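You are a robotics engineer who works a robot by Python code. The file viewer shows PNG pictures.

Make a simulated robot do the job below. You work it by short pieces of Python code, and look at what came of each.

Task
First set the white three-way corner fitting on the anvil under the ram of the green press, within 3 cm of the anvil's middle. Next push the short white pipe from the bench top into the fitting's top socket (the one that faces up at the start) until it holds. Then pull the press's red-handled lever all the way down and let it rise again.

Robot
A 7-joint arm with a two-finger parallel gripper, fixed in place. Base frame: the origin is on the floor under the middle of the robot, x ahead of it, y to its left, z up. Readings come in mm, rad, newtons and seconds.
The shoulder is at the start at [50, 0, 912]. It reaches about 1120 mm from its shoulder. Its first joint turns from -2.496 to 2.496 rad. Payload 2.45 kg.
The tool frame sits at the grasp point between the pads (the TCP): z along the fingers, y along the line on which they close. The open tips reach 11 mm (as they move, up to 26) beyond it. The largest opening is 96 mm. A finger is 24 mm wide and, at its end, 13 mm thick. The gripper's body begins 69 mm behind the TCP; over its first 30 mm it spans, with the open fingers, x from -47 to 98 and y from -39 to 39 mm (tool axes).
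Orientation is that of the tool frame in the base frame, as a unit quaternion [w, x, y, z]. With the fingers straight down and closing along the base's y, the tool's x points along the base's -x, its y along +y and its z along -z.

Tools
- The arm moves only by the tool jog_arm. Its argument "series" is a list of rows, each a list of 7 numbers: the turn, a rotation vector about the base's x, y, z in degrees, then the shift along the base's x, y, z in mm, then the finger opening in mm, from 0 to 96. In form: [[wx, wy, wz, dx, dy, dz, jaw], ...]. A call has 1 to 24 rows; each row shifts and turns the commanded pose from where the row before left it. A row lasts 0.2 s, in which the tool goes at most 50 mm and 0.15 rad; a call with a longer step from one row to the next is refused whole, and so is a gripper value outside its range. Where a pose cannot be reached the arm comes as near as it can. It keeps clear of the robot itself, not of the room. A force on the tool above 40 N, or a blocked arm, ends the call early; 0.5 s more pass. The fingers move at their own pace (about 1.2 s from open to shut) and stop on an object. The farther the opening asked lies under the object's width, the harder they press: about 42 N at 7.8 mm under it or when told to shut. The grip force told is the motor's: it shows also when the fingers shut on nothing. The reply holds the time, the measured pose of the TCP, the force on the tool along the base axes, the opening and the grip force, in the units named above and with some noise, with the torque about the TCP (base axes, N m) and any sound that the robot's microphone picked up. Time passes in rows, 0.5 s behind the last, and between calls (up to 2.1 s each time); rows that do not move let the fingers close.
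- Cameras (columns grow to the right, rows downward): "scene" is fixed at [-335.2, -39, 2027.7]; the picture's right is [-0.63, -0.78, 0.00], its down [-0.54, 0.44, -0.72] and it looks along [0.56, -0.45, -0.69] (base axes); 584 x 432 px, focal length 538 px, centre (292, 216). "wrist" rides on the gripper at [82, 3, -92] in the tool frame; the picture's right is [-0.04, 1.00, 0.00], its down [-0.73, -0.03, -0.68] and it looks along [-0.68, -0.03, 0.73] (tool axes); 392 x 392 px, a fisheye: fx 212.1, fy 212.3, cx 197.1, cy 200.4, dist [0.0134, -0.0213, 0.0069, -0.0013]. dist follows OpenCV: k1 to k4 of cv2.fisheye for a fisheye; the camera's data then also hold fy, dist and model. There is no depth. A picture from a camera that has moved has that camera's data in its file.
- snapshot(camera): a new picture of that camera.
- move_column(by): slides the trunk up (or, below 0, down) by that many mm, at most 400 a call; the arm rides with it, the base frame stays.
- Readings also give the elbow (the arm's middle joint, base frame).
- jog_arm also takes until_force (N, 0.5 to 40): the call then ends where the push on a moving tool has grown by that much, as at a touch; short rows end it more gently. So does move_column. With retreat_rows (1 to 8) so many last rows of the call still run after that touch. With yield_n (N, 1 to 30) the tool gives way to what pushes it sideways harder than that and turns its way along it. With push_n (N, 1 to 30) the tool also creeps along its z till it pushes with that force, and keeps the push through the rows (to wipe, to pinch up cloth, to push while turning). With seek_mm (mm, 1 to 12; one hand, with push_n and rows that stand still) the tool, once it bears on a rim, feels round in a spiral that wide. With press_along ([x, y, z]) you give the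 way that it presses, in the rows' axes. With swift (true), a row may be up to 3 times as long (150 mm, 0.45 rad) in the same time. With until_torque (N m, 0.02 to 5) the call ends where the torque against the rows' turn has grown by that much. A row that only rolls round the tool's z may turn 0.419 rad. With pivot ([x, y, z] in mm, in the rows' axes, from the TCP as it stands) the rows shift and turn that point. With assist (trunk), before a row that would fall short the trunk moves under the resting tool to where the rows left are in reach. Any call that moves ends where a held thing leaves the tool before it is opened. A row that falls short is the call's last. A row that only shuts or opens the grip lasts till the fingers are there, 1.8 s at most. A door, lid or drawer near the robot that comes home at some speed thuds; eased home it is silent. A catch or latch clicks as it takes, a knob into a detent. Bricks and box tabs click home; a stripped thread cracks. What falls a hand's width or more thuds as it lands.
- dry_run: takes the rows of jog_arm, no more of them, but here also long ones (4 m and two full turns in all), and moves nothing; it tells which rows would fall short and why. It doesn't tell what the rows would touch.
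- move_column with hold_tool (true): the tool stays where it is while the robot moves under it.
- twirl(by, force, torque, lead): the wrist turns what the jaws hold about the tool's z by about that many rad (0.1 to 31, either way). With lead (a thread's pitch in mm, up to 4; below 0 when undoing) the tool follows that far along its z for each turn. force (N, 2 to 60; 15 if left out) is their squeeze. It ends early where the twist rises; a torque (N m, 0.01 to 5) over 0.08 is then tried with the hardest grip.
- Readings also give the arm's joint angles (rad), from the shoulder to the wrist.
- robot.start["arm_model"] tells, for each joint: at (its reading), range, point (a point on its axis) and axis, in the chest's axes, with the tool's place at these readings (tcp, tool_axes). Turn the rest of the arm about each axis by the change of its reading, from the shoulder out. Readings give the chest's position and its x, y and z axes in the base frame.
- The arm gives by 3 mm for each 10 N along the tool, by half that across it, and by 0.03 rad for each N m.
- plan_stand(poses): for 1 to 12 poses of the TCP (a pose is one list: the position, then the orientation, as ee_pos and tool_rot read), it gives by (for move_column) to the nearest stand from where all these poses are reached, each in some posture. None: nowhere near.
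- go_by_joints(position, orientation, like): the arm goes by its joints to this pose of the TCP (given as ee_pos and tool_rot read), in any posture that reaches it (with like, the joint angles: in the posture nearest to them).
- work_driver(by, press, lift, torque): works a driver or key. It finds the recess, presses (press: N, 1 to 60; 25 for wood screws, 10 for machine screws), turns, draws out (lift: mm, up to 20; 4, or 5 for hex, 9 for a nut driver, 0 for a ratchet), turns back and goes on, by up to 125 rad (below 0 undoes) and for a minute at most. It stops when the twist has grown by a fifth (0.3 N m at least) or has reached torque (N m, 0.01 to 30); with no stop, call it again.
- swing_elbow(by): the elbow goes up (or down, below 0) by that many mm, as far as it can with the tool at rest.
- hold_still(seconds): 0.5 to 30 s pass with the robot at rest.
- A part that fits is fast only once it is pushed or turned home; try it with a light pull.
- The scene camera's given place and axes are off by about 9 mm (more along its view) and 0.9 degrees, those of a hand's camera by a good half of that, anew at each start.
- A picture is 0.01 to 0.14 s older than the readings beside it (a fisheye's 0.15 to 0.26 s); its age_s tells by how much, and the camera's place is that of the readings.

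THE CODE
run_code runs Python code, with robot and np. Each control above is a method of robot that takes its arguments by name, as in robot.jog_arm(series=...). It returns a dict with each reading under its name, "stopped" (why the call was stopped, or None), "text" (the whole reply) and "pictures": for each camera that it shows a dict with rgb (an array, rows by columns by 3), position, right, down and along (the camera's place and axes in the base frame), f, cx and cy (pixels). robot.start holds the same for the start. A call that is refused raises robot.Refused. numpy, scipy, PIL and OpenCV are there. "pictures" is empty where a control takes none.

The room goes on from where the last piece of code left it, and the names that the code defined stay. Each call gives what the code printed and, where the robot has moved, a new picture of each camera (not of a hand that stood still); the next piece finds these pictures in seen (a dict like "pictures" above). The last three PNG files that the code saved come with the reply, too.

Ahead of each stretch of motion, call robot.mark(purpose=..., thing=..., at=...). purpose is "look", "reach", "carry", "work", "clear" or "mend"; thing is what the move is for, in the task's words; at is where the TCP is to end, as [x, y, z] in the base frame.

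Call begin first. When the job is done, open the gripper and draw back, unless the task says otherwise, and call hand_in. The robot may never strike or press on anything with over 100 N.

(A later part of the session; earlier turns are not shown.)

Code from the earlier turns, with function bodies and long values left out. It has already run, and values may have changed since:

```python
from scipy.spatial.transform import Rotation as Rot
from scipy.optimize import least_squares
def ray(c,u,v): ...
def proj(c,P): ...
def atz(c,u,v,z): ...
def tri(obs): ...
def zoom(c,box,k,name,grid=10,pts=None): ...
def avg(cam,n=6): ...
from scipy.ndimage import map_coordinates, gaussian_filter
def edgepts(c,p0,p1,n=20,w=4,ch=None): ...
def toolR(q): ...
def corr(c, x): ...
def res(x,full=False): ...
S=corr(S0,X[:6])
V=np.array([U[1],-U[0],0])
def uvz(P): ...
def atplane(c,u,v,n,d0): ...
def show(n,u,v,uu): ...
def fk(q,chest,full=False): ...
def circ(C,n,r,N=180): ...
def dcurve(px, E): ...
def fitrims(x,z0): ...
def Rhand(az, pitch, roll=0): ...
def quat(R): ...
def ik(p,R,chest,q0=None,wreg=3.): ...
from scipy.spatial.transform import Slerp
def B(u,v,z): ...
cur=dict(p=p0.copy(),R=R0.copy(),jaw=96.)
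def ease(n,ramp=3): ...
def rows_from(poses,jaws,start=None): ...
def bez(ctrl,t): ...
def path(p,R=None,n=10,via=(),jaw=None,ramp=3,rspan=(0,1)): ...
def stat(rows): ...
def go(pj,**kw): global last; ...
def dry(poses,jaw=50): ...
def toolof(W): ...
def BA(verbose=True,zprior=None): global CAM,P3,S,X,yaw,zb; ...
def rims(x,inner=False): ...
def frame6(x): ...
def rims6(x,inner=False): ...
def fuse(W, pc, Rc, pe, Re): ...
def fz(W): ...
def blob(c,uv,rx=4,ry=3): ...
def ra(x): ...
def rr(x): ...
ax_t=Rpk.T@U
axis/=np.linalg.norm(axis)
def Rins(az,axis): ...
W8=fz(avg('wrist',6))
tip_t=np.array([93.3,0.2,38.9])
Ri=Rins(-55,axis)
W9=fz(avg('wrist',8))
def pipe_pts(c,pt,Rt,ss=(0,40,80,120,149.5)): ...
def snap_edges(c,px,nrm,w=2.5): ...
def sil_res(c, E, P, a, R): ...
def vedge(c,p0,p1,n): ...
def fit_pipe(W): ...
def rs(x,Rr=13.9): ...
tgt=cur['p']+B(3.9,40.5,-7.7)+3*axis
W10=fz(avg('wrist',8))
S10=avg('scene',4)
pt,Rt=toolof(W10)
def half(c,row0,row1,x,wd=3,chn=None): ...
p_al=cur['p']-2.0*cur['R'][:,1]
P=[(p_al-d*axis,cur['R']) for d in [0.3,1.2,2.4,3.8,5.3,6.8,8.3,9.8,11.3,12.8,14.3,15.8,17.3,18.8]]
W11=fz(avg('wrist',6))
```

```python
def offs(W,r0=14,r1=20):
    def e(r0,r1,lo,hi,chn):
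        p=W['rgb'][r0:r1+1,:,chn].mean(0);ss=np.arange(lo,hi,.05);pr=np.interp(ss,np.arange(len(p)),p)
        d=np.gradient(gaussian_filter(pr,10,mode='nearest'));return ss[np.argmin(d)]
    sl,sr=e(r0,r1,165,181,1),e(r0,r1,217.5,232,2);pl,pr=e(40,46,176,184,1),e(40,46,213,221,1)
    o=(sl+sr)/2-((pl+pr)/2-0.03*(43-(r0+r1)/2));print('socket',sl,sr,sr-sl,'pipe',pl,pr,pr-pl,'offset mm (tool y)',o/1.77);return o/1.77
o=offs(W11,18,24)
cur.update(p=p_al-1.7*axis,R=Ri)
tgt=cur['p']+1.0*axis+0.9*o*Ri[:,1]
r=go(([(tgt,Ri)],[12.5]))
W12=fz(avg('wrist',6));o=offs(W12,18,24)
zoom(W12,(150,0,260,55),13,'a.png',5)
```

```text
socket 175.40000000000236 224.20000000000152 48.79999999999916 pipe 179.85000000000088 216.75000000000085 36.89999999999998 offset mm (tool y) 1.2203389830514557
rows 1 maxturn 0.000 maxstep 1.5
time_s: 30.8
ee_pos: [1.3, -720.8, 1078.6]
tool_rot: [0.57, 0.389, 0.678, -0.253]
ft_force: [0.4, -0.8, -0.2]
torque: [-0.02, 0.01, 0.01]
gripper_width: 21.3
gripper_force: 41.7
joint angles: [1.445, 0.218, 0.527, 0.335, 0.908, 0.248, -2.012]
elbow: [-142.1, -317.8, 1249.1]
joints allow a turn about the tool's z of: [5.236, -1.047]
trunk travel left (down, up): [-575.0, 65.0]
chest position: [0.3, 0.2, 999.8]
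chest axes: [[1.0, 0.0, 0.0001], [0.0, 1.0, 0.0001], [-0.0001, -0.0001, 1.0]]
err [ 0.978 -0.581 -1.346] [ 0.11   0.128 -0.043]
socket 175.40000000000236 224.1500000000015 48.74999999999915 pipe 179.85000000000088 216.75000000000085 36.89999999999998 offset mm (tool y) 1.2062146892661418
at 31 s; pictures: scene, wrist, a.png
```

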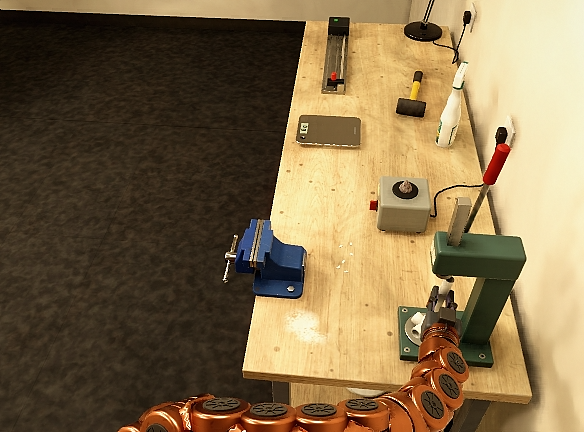

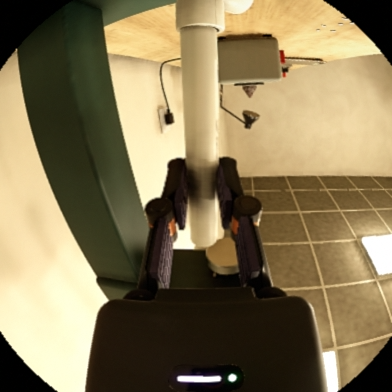

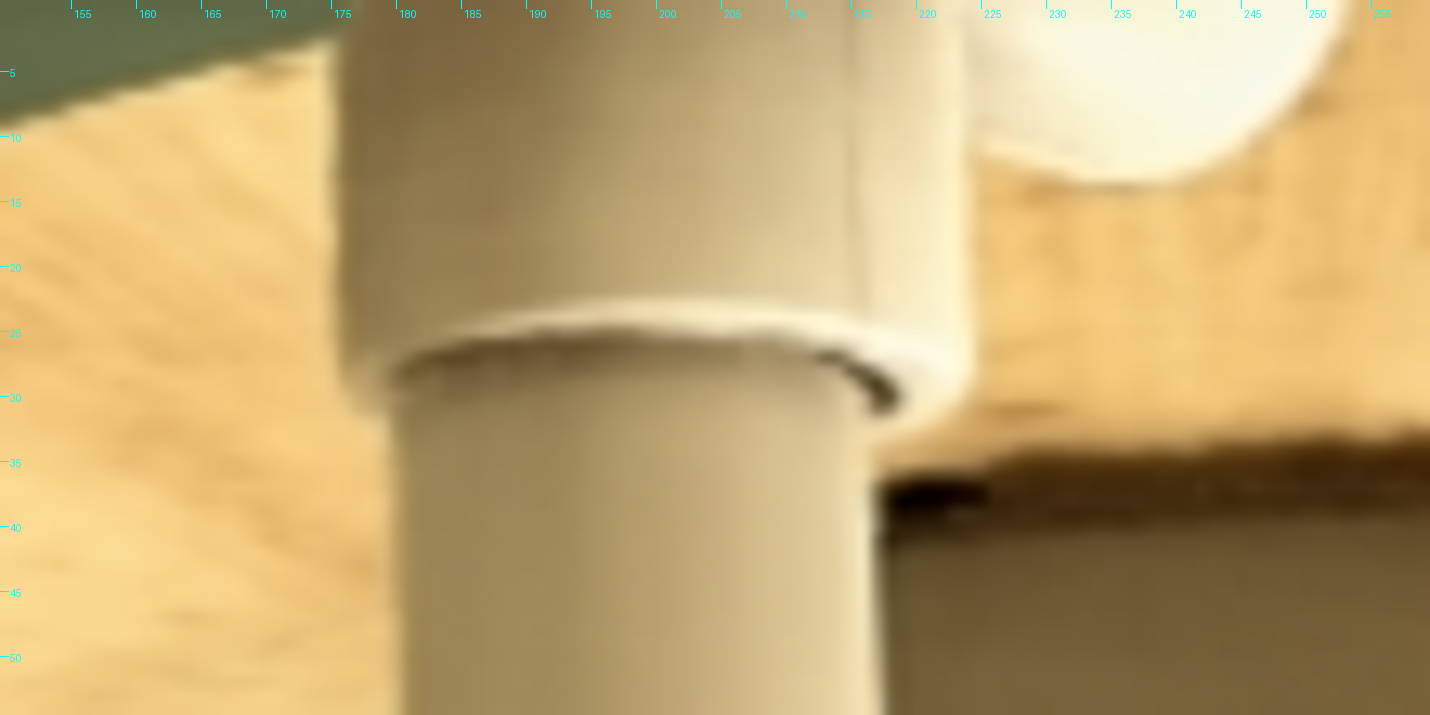

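```python
def shift(Wa,Wb,box):
    x0,y0,x1,y1=box;ga=gaussian_filter(Wa['rgb'].mean(2),.8);gb=gaussian_filter(Wb['rgb'].mean(2),.8);ys,xs=np.mgrid[y0:y1,x0:x1]
    f=least_squares(lambda d:(map_coordinates(gb,[ys+d[1],xs+d[0]],order=3,mode='nearest')*d[2]-ga[ys,xs]).ravel(),[0.1,0.1,1],diff_step=1e-3);return f.x[:2].round(2)
boxes=dict(colbase=(88,2,120,35),headcorner=(85,265,125,300),lamp=(235,105,265,135),box=(255,30,295,85),legB=(228,2,256,20))
for a,b,n in((W10,W11,'10-11'),(W11,W12,'11-12')):
    print(n,{k:shift(a,b,v).tolist() for k,v in boxes.items()})
```

```text
10-11 {'colbase': [3.68, 0.03], 'headcorner': [2.89, -0.17], 'lamp': [0.31, -0.34], 'box': [0.95, 0.27], 'legB': [4.48, 2.03]}
11-12 {'colbase': [-0.08, 0.01], 'headcorner': [-0.05, 0.08], 'lamp': [0.06, 0.01], 'box': [0.02, 0.04], 'legB': [0.05, -0.12]}
at 31 s; pictures: none, as the robot has not moved
```

```python
tgt=cur['p']+0.5*axis+1.2*Ri[:,1]
r=go(([(tgt,Ri)],[12.5]))
W13=fz(avg('wrist',6));o=offs(W13,18,24)
print({k:shift(W12,W13,v).tolist() for k,v in boxes.items()})
zoom(W13,(150,0,260,55),13,'a.png',5)
```

```text
rows 1 maxturn 0.000 maxstep 1.3
time_s: 31.2
ee_pos: [0.7, -719.7, 1080.0]
tool_rot: [0.57, 0.39, 0.677, -0.254]
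ft_force: [1.3, 0.4, -0.1]
torque: [0.01, 0.0, 0.03]
gripper_width: 21.3
gripper_force: 41.5
joint angles: [1.445, 0.218, 0.527, 0.337, 0.906, 0.246, -2.014]
elbow: [-144.4, -318.0, 1247.7]
joints allow a turn about the tool's z of: [5.236, -1.047]
trunk travel left (down, up): [-575.0, 65.0]
chest position: [0.2, 0.1, 999.8]
chest axes: [[1.0, 0.0, 0.0001], [0.0, 1.0, 0.0002], [-0.0001, -0.0002, 1.0]]
err [-0.563 -0.131 -0.565] [ 0.068  0.078 -0.231]
socket 172.65000000000174 221.65000000000094 48.999999999999204 pipe 179.85000000000088 216.75000000000085 36.89999999999998 offset mm (tool y) -0.27683615819182256
{'colbase': [-1.78, 0.02], 'headcorner': [-1.54, 0.17], 'lamp': [-0.15, 0.26], 'box': [-0.37, -0.04], 'legB': [-2.03, -0.85]}
at 31 s; pictures: scene, wrist, a.png
```

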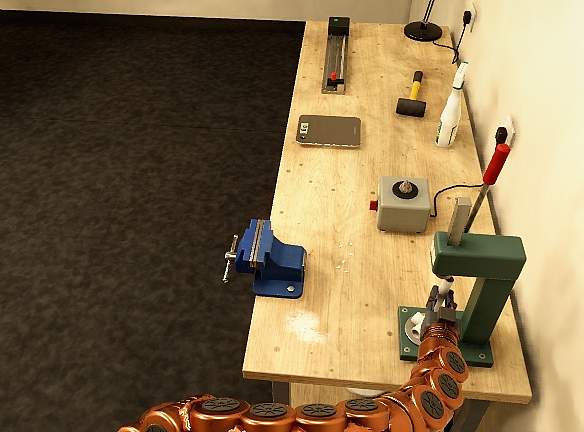

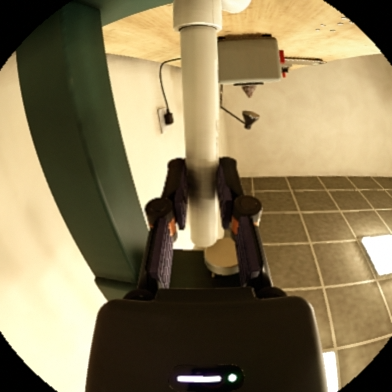

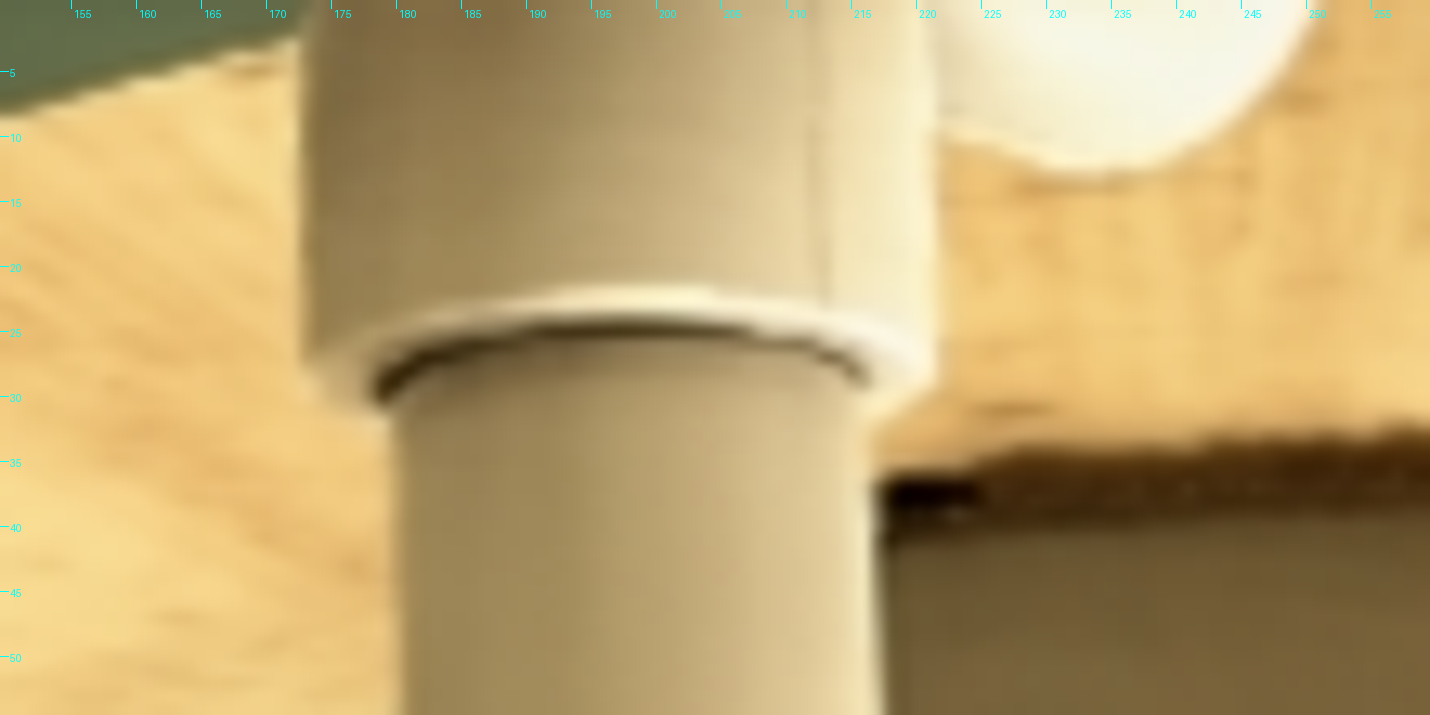

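```python
p_al=cur['p']-0.7*axis   # end level with the mouth
P=[(p_al-d*axis,Ri) for d in [0,1,2,3.2,4.6,6.2,8,10,12,14,16,18]]
r=go((P,[12.5]*len(P)),until_force=7)
W14=fz(avg('wrist',6));print('depth',(p_al-toolof(W14)[0])@axis);o=offs(W14,18,24)
print({k:shift(W13,W14,v).tolist() for k,v in boxes.items()})
zoom(W14,(150,0,260,70),13,'a.png',5)
```

```text
rows 12 maxturn 0.000 maxstep 2.0
time_s: 32.9
ee_pos: [1.3, -720.5, 1078.4]
tool_rot: [0.57, 0.39, 0.677, -0.253]
ft_force: [-0.3, -0.3, 1.8]
torque: [0.08, 0.0, 0.01]
gripper_width: 21.3
gripper_force: 41.5
joint angles: [1.443, 0.216, 0.531, 0.337, 0.901, 0.246, -2.014]
elbow: [-142.8, -316.7, 1249.0]
joints allow a turn about the tool's z of: [5.236, -1.047]
trunk travel left (down, up): [-575.0, 65.0]
chest position: [0.2, 0.2, 999.7]
chest axes: [[1.0, 0.0, 0.0001], [0.0, 1.0, 0.0001], [-0.0001, -0.0001, 1.0]]
stopped in row 6: the force on the tool changed by as much as was asked; the commanded pose now lies on the row's line, as far along as the tool got
err [-1.379 -2.214 16.437] [ 0.146  0.034 -0.165]
depth 0.8487240547741055
socket 170.95000000000135 219.7500000000005 48.79999999999916 pipe 179.85000000000088 216.80000000000086 36.94999999999999 offset mm (tool y) -1.3079096045197407
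{'colbase': [-1.27, 0.8], 'headcorner': [-0.52, -0.17], 'lamp': [-0.25, -0.25], 'box': [-0.62, -0.1], 'legB': [-1.69, 0.43]}
at 33 s; pictures: scene, wrist, a.png
```

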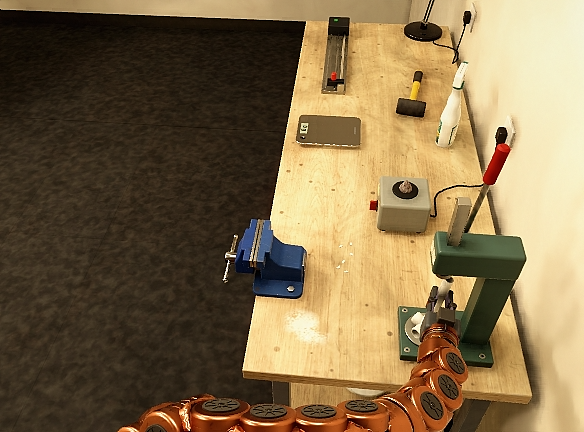

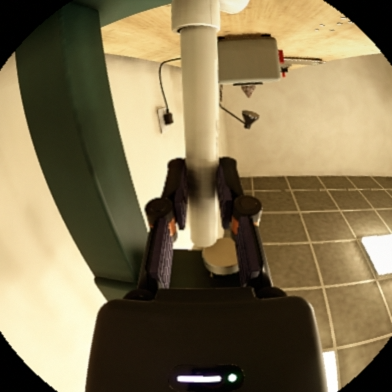

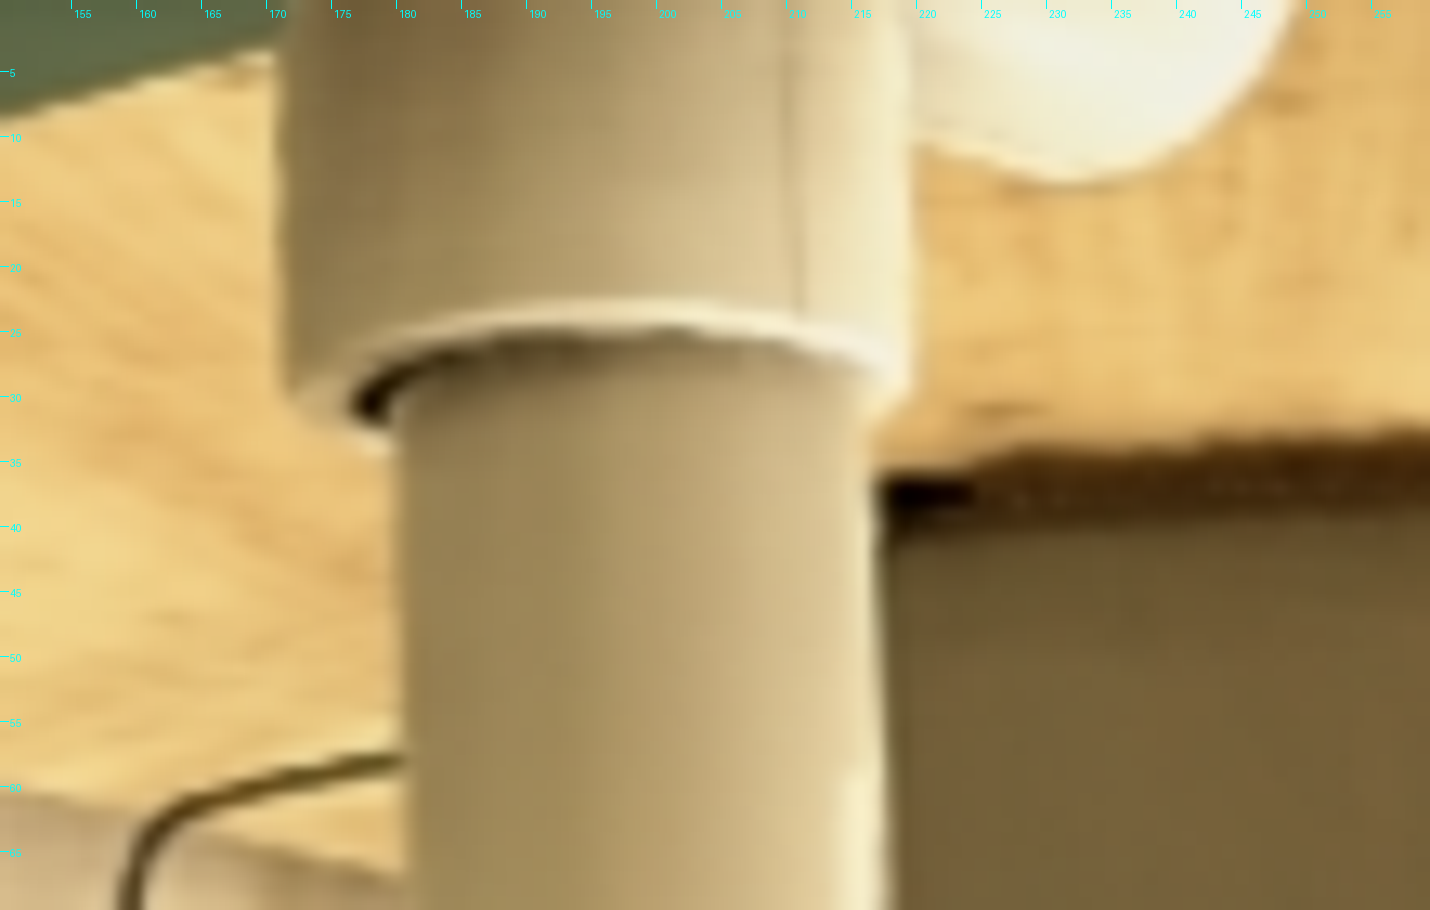

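```python
cur.update(p=p_al-0.8*axis,R=Ri)
fwd=np.cross(Ri[:,1],axis);fwd*=np.sign(fwd@Ri[:,2]);fwd/=np.linalg.norm(fwd)
robot.mark(purpose='work',thing="short white pipe into the fitting's top socket",at=(p_al-18*axis).tolist())
tgt=cur['p']+1.8*axis-1.15*Ri[:,1]-0.4*fwd
r=go(([(cur['p']+1.6*axis-.3*Ri[:,1],Ri),(tgt,Ri)],[12.5]*2))
W15=fz(avg('wrist',6));o=offs(W15,18,24)
print({k:shift(W14,W15,v).tolist() for k,v in boxes.items()})
zoom(W15,(150,0,260,70),10,'a.png',5)
if abs(o)<1.0:
    r=robot.jog_arm(series=[[0,0,0,0,0,0,12.5]]*4,push_n=12,seek_mm=3,press_along=(-axis).tolist());last=r;print(r['text'])
    cur.update(p=np.array(r['ee_pos']))
    W16=fz(avg('wrist',6));print('depth',(p_al-toolof(W16)[0])@axis);o=offs(W16,18,24)
    zoom(W16,(130,0,280,100),9,'b.png',5)
```

```text
rows 2 maxturn 0.000 maxstep 1.6
time_s: 33.6
ee_pos: [1.3, -720.2, 1080.6]
tool_rot: [0.57, 0.39, 0.677, -0.254]
ft_force: [-0.3, 0.1, -1.2]
torque: [-0.01, 0.0, 0.02]
gripper_width: 21.3
gripper_force: 41.6
joint angles: [1.443, 0.218, 0.527, 0.335, 0.901, 0.248, -2.007]
elbow: [-144.0, -318.0, 1246.6]
joints allow a turn about the tool's z of: [5.236, -1.047]
trunk travel left (down, up): [-575.0, 65.0]
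chest position: [0.2, 0.1, 999.8]
chest axes: [[1.0, 0.0, 0.0001], [0.0, 1.0, 0.0002], [-0.0001, -0.0002, 1.0]]
err [ 1.227 -0.282 -0.152] [ 0.068  0.078 -0.231]
socket 171.00000000000136 219.6500000000005 48.649999999999125 pipe 179.85000000000088 216.80000000000086 36.94999999999999 offset mm (tool y) -1.3220338983050546
{'colbase': [0.32, -0.51], 'headcorner': [-0.14, -0.21], 'lamp': [0.11, 0.32], 'box': [0.11, 0.05], 'legB': [0.12, -0.54]}
at 34 s; pictures: scene, wrist, a.png
```

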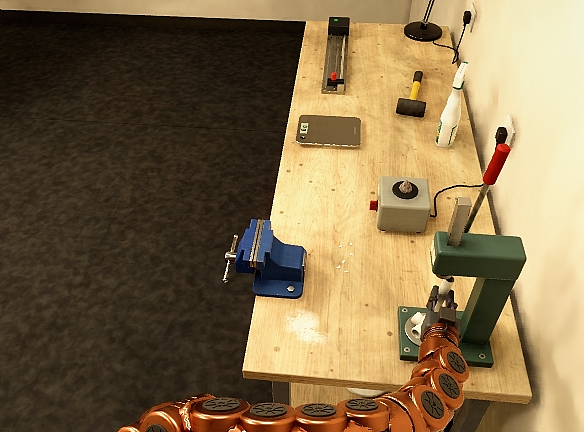

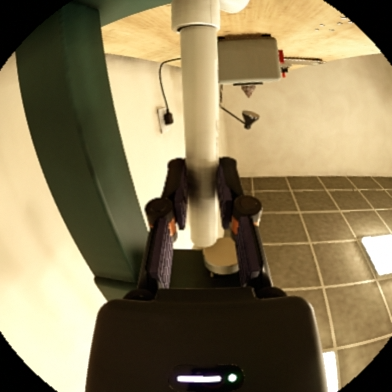

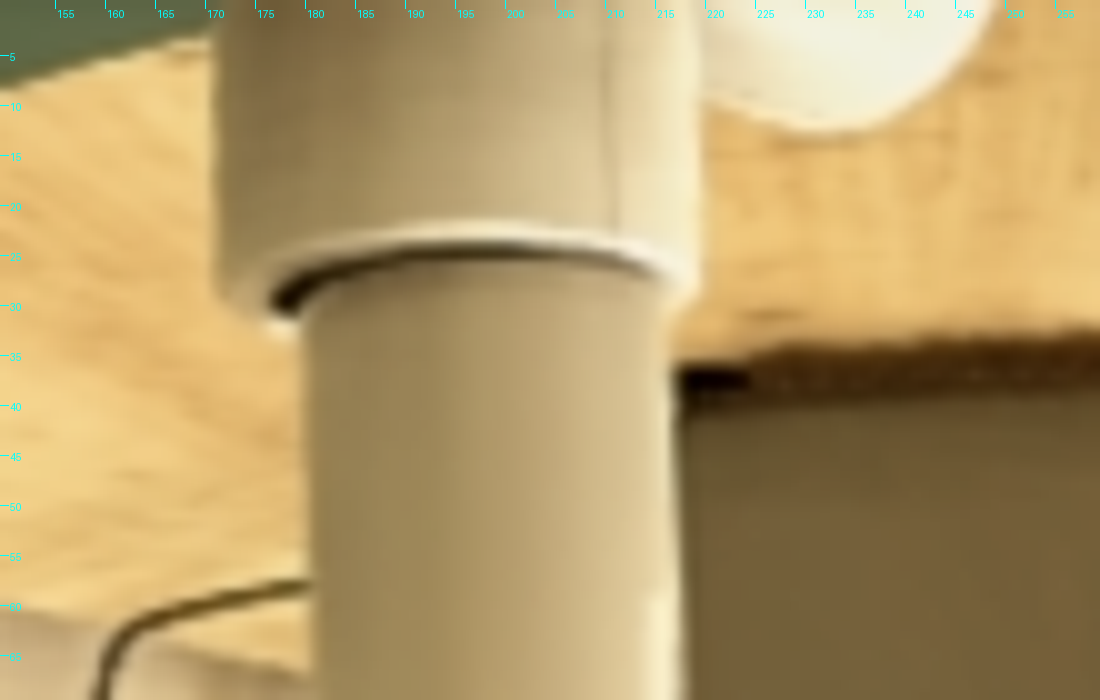

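```python
pc0=cur['p'].copy()
r=robot.jog_arm(series=[[0,0,0,0,0,0,12.5]]*4,push_n=12,seek_mm=3,press_along=(-axis).tolist());last=r;print(r['text'])
cur.update(p=np.array(r['ee_pos']))
W16=fz(avg('wrist',6));S16=avg('scene',3);print('depth',(p_al-toolof(W16)[0])@axis, Ri.T@(toolof(W16)[0]-pc0));o=offs(W16,18,24)
zoom(W16,(130,0,280,100),9,'b.png',5)
```

```text
time_s: 42.0
ee_pos: [-1.5, -716.1, 1059.6]
tool_rot: [0.578, 0.387, 0.672, -0.254]
ft_force: [-0.9, 0.8, 1.8]
mean force: [-0.6, -0.02, 6.22]
torque: [0.07, 0.03, 0.01]
gripper_width: 21.3
gripper_force: 41.9
joint angles: [1.403, 0.223, 0.581, 0.33, 0.871, 0.253, -2.056]
elbow: [-147.4, -317.3, 1224.3]
joints allow a turn about the tool's z of: [5.236, -0.873]
the tool went since the first touch: [-2.5, 2.9, -19.2]
trunk travel left (down, up): [-575.0, 65.0]
chest position: [0.2, 0.2, 999.6]
chest axes: [[1.0, 0.0001, 0.0001], [-0.0001, 1.0, 0.0001], [-0.0001, -0.0001, 1.0]]
heard: snap
stopped in row 4: it sank and bears again, or is held from two sides; the commanded pose is now the measured one
depth 19.745192512195285 [20.947 -1.088  1.233]
socket 175.05000000000229 230.650000000003 55.600000000000705 pipe 180.9000000000011 213.0 32.099999999998886 offset mm (tool y) 3.70621468926671
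at 42 s; pictures: scene, wrist, b.png
```

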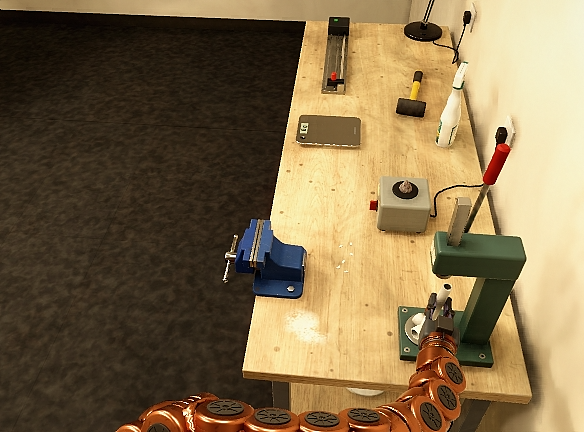

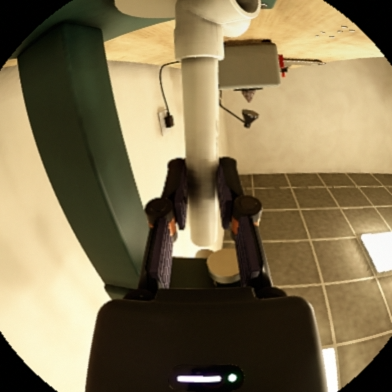

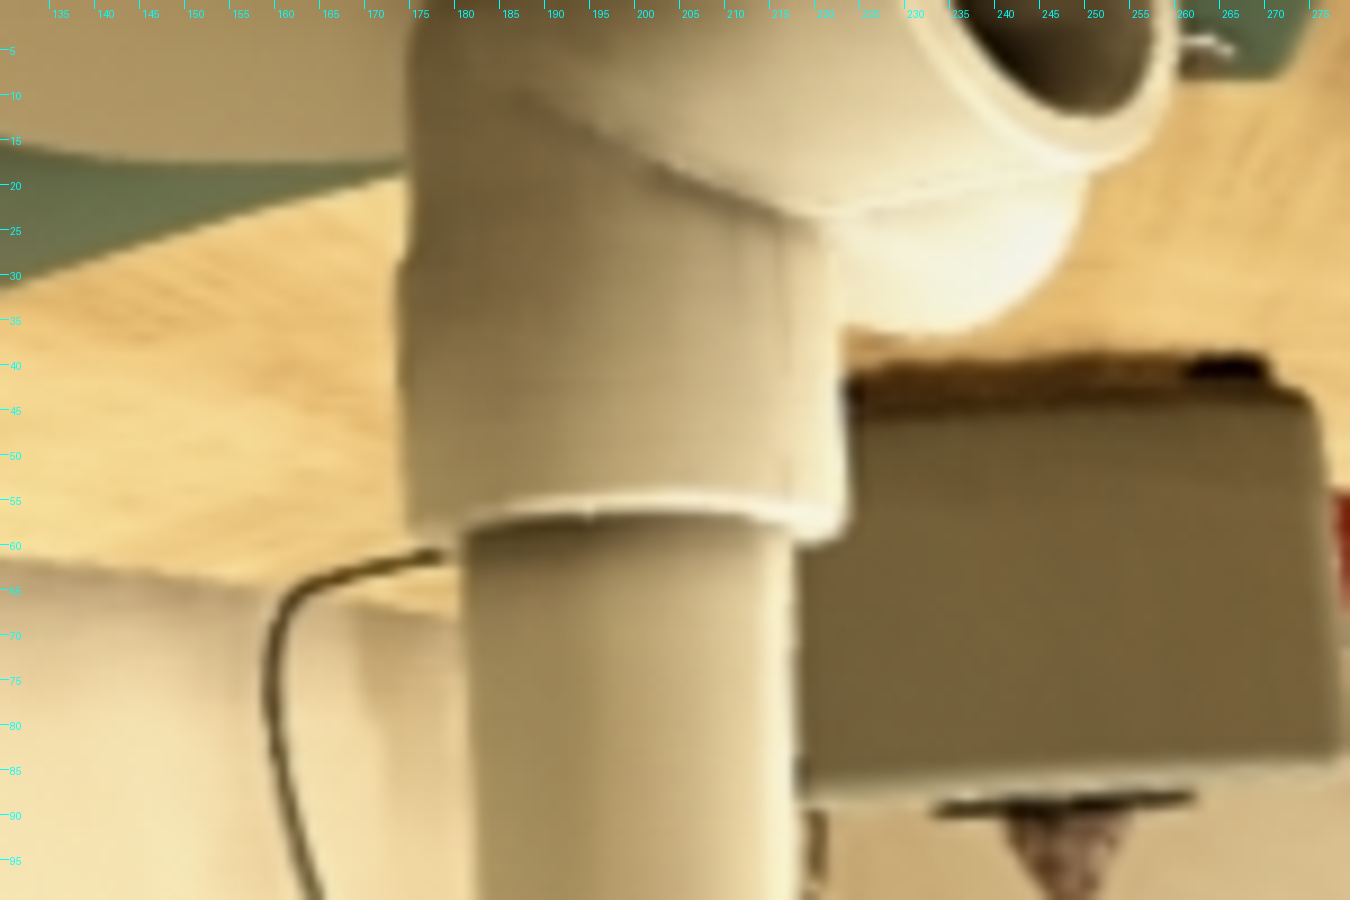

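```python
cur.update(p=toolof(W16)[0],R=toolR(last['tool_rot']))
seat=cur['p'].copy()
robot.mark(purpose='work',thing='short white pipe (light pull to check that it holds)',at=(seat+[0,0,7]).tolist())
r=go(path(seat+[0,0,7],n=3,ramp=1.5))
W17=fz(avg('wrist',6))
print('fitting in hand',shift(W16,W17,(180,5,250,30)),shift(W16,W17,(182,48,216,66)),'column base',shift(W16,W17,(90,18,112,45)),'pipe top vs before',shift(W15,W17,(195,238,212,254)))
zoom(W17,(70,0,320,300),5,'b.png',10)
```

```text
rows 3 maxturn 0.000 maxstep 3.9
time_s: 43.1
ee_pos: [-2.2, -715.9, 1066.4]
tool_rot: [0.577, 0.389, 0.671, -0.256]
ft_force: [-0.3, -0.5, -1.2]
torque: [-0.03, 0.02, 0.0]
gripper_width: 21.3
gripper_force: 42.1
joint angles: [1.478, 0.229, 0.522, 0.347, 0.983, 0.255, -2.1]
elbow: [-149.8, -319.3, 1236.1]
joints allow a turn about the tool's z of: [5.236, -1.047]
trunk travel left (down, up): [-575.0, 65.0]
chest position: [0.3, 0.2, 999.5]
chest axes: [[1.0, 0.0001, 0.0001], [-0.0001, 1.0, 0.0001], [-0.0001, -0.0001, 1.0]]
err [-1.145  0.639 -0.645] [-0.006  0.041 -0.36 ]
fitting in hand [-0.13 -0.21] [ 0.29 -0.03] column base [ 0.26 -6.34] pipe top vs before [ 6.43 -0.37]
at 43 s; pictures: scene, wrist, b.png
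```

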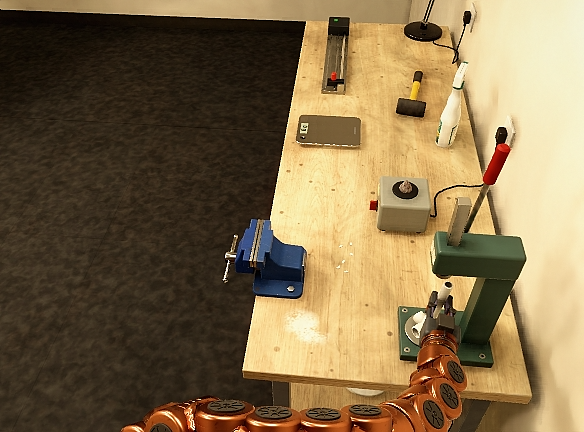

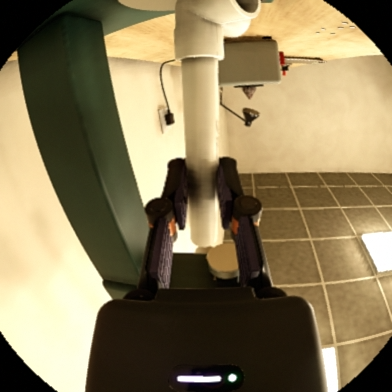

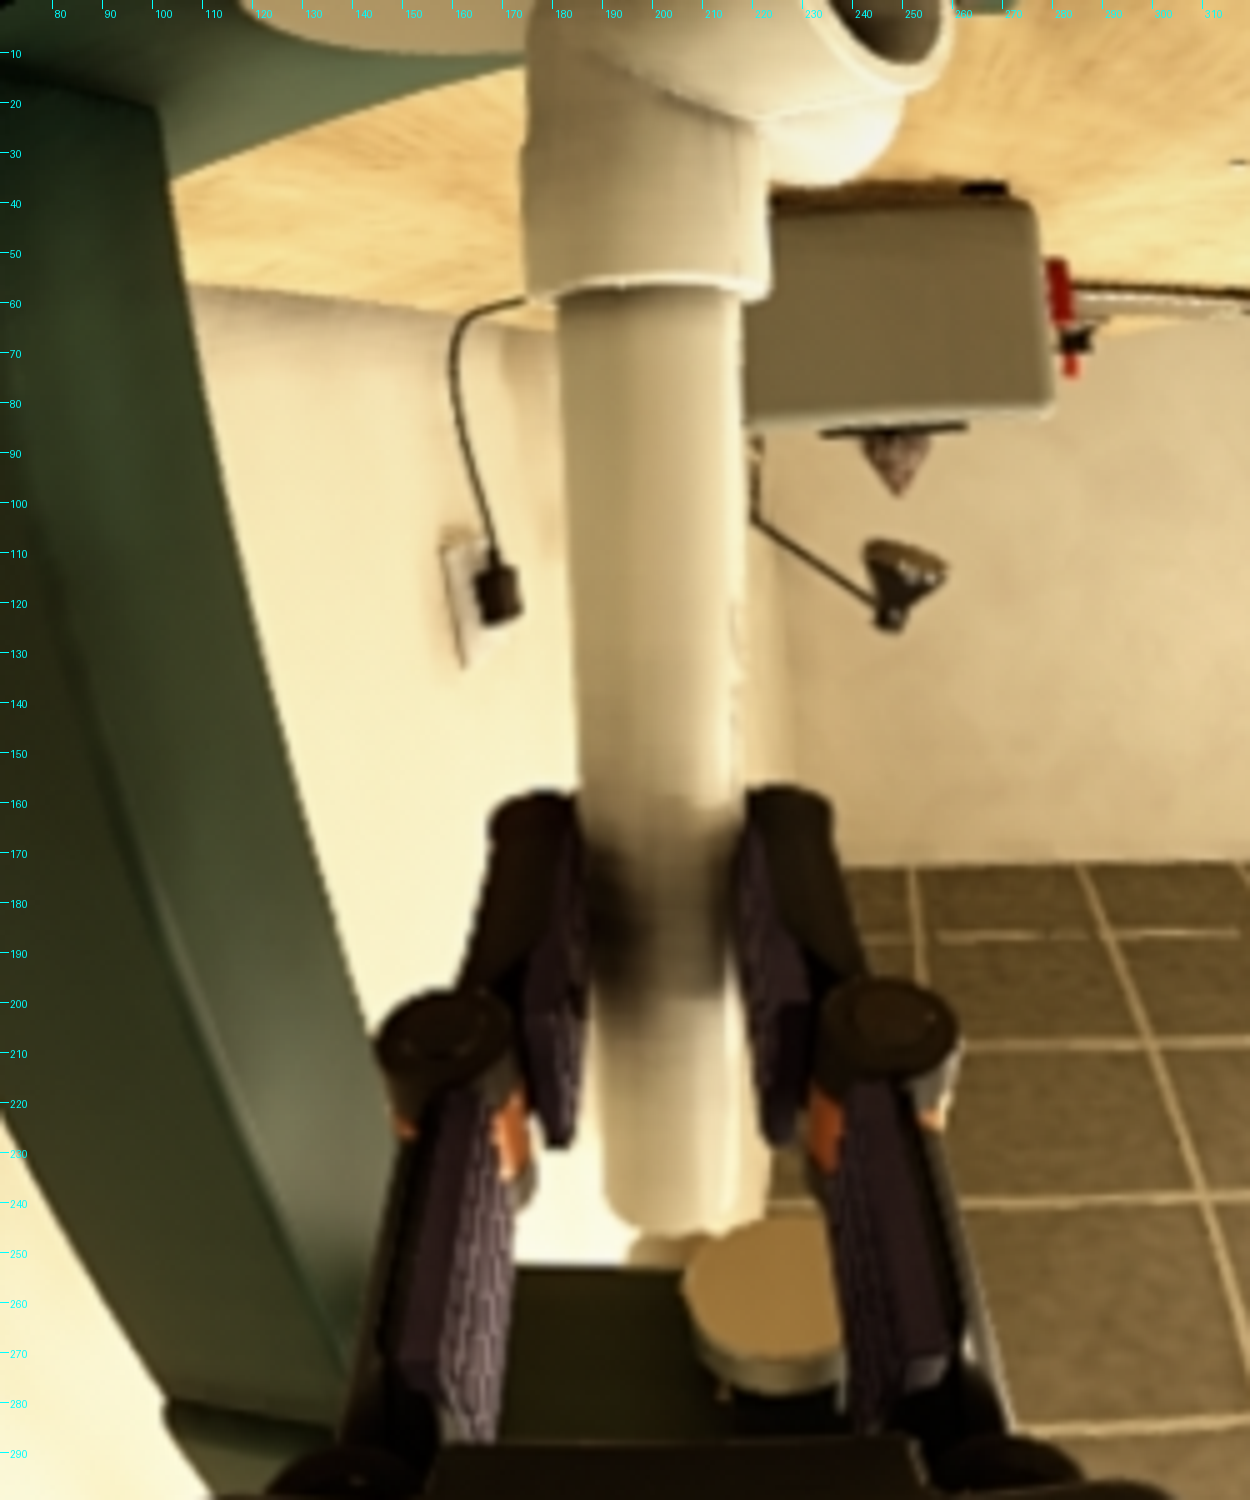

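```python
Rm=toolR(last['tool_rot']);a=Rm@ax_t;print('axis now',uvz(a))
want=B(-0.012,0.099,1);want/=np.linalg.norm(want)
Rn=Rot.from_rotvec(np.cross(a,want)).as_matrix()@cur['R']
hub_in=tip_t-16.4*ax_t
hubp=seat+cur['R']@hub_in-4*V
pn=hubp-Rn@hub_in;print(uvz(hubp),uvz(pn),uvz(seat))
robot.mark(purpose='carry',thing='white three-way corner fitting with the pipe in it',at=pn.tolist())
P=[(pn+[0,0,d],Rn) for d in(4.5,3,2,1.2,.4,-.4,-1.2,-2,-2.8)]
P[0]=((cur['p']+P[0][0])/2,Slerp([0,1],Rot.from_matrix([cur['R'],Rn]))(.5).as_matrix())
r=go((P,[12.5]*len(P)),until_force=2.5)
W18=fz(avg('wrist',4))
print('fitting in hand',shift(W16,W18,(180,5,250,30)),'column base',shift(W16,W18,(90,18,112,45)))
```

```text
axis now [-0.023  0.103  0.994]
[527.044 494.294 945.046] [ 507.283  502.75  1060.301] [ 506.059  507.281 1060.045]
rows 9 maxturn 0.006 maxstep 3.5
time_s: 45.1
ee_pos: [1.3, -715.7, 1060.0]
tool_rot: [0.575, 0.389, 0.674, -0.254]
ft_force: [-0.1, 0.0, 0.9]
torque: [-0.04, -0.05, 0.0]
gripper_width: 21.3
gripper_force: 42.3
joint angles: [1.47, 0.227, 0.532, 0.351, 0.974, 0.248, -2.115]
elbow: [-152.8, -316.2, 1231.4]
joints allow a turn about the tool's z of: [5.236, -1.047]
trunk travel left (down, up): [-575.0, 65.0]
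chest position: [0.2, 0.2, 999.5]
chest axes: [[1.0, 0.0, 0.0001], [0.0, 1.0, 0.0001], [-0.0001, -0.0001, 1.0]]
stopped in row 8: the force on the tool changed by as much as was asked; the commanded pose now lies on the row's line, as far along as the tool got
err [-1.714 -1.498  2.499] [ 0.089 -0.316 -0.21 ]
fitting in hand [-0.05 -0.08] column base [-4.08  1.85]
at 45 s; pictures: scene, wrist
```

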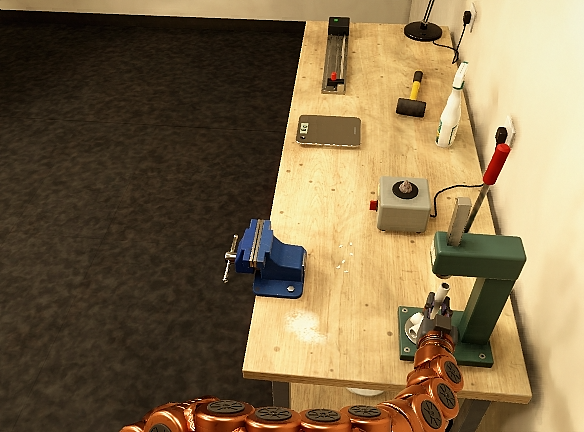

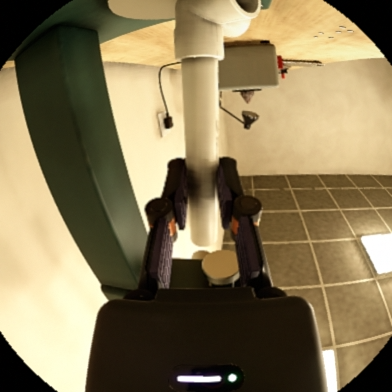

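```python
cur.update(p=pn-[0,0,.3],R=Rn)
robot.mark(purpose='clear',thing='short white pipe',at=(cur['p']-70*Rn[:,2]).tolist())
r=go(([(cur['p'],Rn)],[26]))
W19=fz(avg('wrist',6));S19=avg('scene',3)
print('fitting',shift(W18,W19,(180,5,250,30)),'rim',shift(W18,W19,(170,48,228,66)),'pipe mid',shift(W18,W19,(178,130,226,150)),'pipe top',shift(W18,W19,(186,236,220,250)),'column base',shift(W18,W19,(85,18,112,45)))
zoom(W19,(140,0,280,290),5,'b.png',10)
```

```text
rows 1 maxturn 0.000 maxstep 0.0
time_s: 45.7
ee_pos: [1.1, -715.9, 1059.9]
tool_rot: [0.575, 0.389, 0.673, -0.254]
ft_force: [-0.5, -1.2, -0.9]
mean force: [0.12, 0.09, 0.16]
torque: [0.0, 0.0, 0.0]
gripper_width: 25.7
gripper_force: 0.0
joint angles: [1.47, 0.227, 0.532, 0.351, 0.974, 0.248, -2.114]
elbow: [-152.8, -316.2, 1231.4]
joints allow a turn about the tool's z of: [5.236, -1.047]
trunk travel left (down, up): [-575.0, 65.0]
chest position: [0.2, 0.2, 999.5]
chest axes: [[1.0, 0.0, 0.0001], [0.0, 1.0, 0.0001], [-0.0001, -0.0001, 1.0]]
err [-1.914 -1.698 -0.101] [ 0.06  -0.382 -0.255]
fitting [-0.42  0.98] rim [-1.25  0.38] pipe mid [-2.91 -5.45] pipe top [-4.53  0.13] column base [0.41 0.13]
at 46 s; pictures: scene, wrist, b.png
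```

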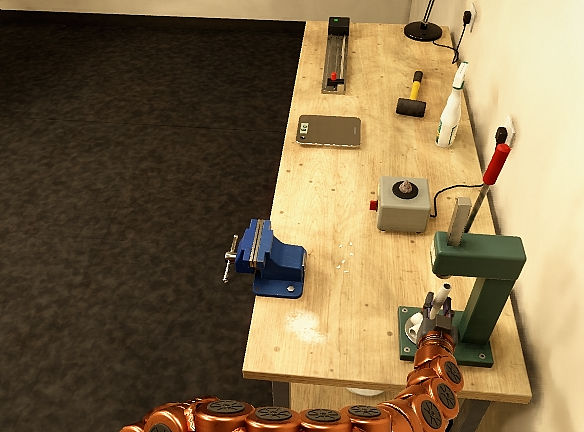

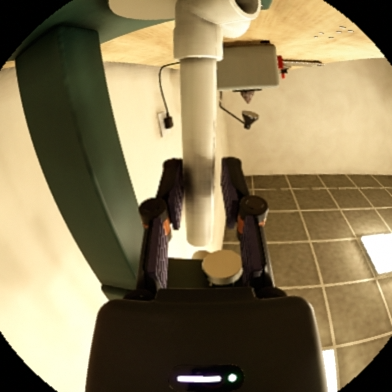

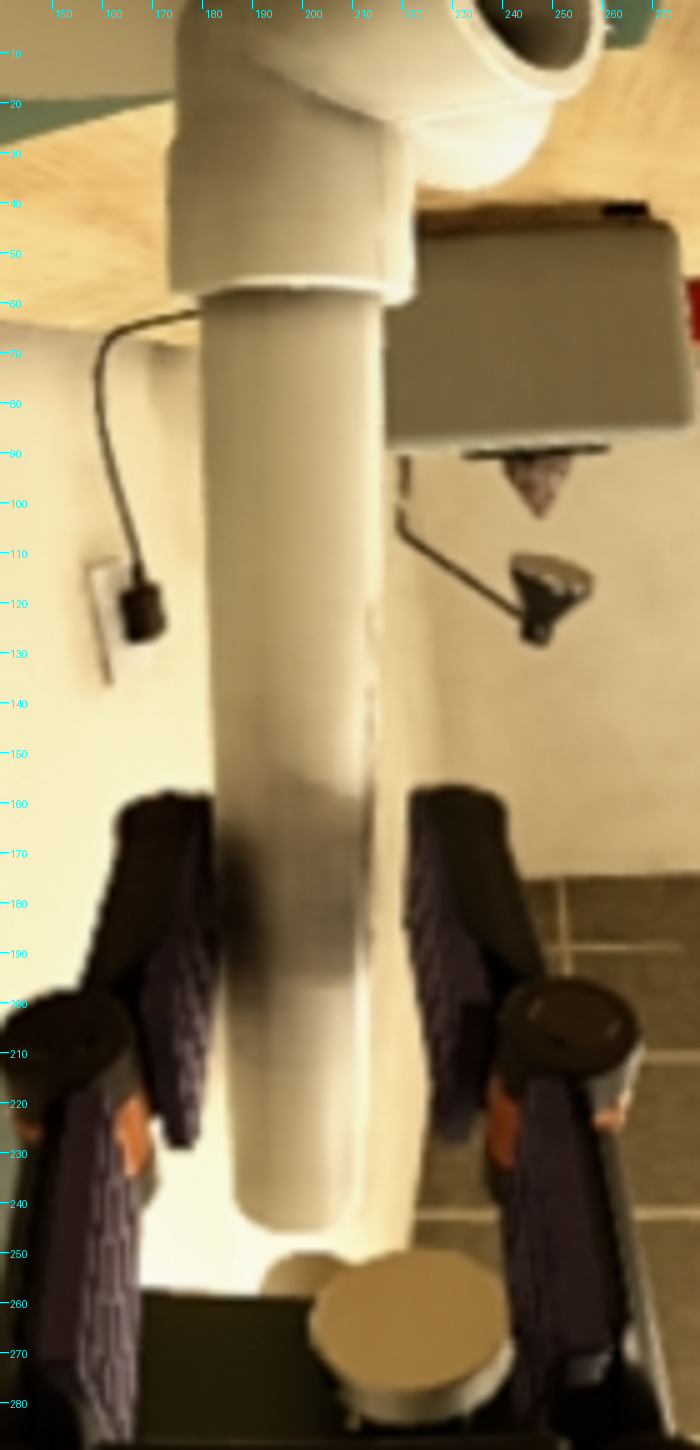

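```python
def gaps(W):
    g=W['rgb'].mean(2)
    def e(r0,r1,lo,hi,sg):
        p=g[r0:r1+1].mean(0);ss=np.arange(lo,hi,.05);d=sg*np.gradient(gaussian_filter(np.interp(ss,np.arange(len(p)),p),10,mode='nearest'));return round(float(ss[np.argmax(d)]),2)
    return dict(low=e(75,85,165,200,-1),mid=e(146,154,165,205,-1),top=e(232,238,181,205,-1))
print(gaps(W18),gaps(W19))
yh=Rn[:,1].copy();yh[2]=0;yh/=np.linalg.norm(yh)
pa=cur['p'].copy()
robot.mark(purpose='mend',thing='short white pipe (settle it upright)',at=pa.tolist())
r=go(([(pa+d*yh,Rn) for d in(1.2,2.6,4,5.4,6.5)],[26]*5))
W20=fz(avg('wrist',4));print(gaps(W20),'legs',shift(W19,W20,(225,2,260,38)),'column base',shift(W19,W20,(82,18,112,45)))
r=go(([(pa+d*yh,Rn) for d in np.linspace(6,-2,20)],[26]*20))
W21=fz(avg('wrist',4));print(gaps(W21),'legs',shift(W19,W21,(225,2,260,38)),'column base',shift(W19,W21,(82,18,112,45)))
zoom(W20,(140,0,280,290),4,'a.png',10);zoom(W21,(140,0,280,290),4,'b.png',10)
```

```text
{'low': 181.6, 'mid': 185.0, 'top': 190.4} {'low': 179.75, 'mid': 182.35, 'top': 186.3}
rows 5 maxturn 0.000 maxstep 1.4
time_s: 47.2
ee_pos: [7.0, -710.9, 1058.4]
tool_rot: [0.575, 0.39, 0.673, -0.255]
ft_force: [-0.7, -0.8, -1.0]
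torque: [-0.02, 0.0, -0.01]
gripper_width: 25.7
gripper_force: 0.0
joint angles: [1.508, 0.225, 0.504, 0.367, 1.044, 0.244, -2.168]
elbow: [-149.0, -317.4, 1241.0]
joints allow a turn about the tool's z of: [5.236, -0.873]
trunk travel left (down, up): [-575.0, 65.0]
chest position: [0.1, 0.1, 999.5]
chest axes: [[1.0, 0.0001, 0.0002], [-0.0001, 1.0, 0.0002], [-0.0002, -0.0002, 1.0]]
err [-1.334 -0.433 -1.601] [ 0.048 -0.366 -0.398]
{'low': 174.7, 'mid': 181.25, 'top': 190.65} legs [-11.26  -0.71] column base [-6.86  2.71]
rows 20 maxturn 0.000 maxstep 0.5
time_s: 51.7
ee_pos: [1.0, -713.9, 1061.1]
tool_rot: [0.575, 0.389, 0.673, -0.254]
ft_force: [0.5, 0.8, 0.1]
torque: [-0.01, 0.04, -0.02]
gripper_width: 25.7
gripper_force: 0.1
joint angles: [1.513, 0.23, 0.497, 0.36, 1.042, 0.253, -2.147]
elbow: [-146.5, -322.1, 1240.5]
joints allow a turn about the tool's z of: [5.236, -1.047]
trunk travel left (down, up): [-575.0, 65.0]
chest position: [0.2, 0.2, 999.5]
chest axes: [[1.0, 0.0, 0.0001], [0.0, 1.0, 0.0001], [-0.0001, -0.0001, 1.0]]
err [-0.377  1.451  1.099] [ 0.06  -0.382 -0.255]
{'low': 179.75, 'mid': 182.45, 'top': 186.75} legs [ 0.01 -0.98] column base [-0.54 -0.36]
at 52 s; pictures: scene, wrist, a.png, b.png
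```

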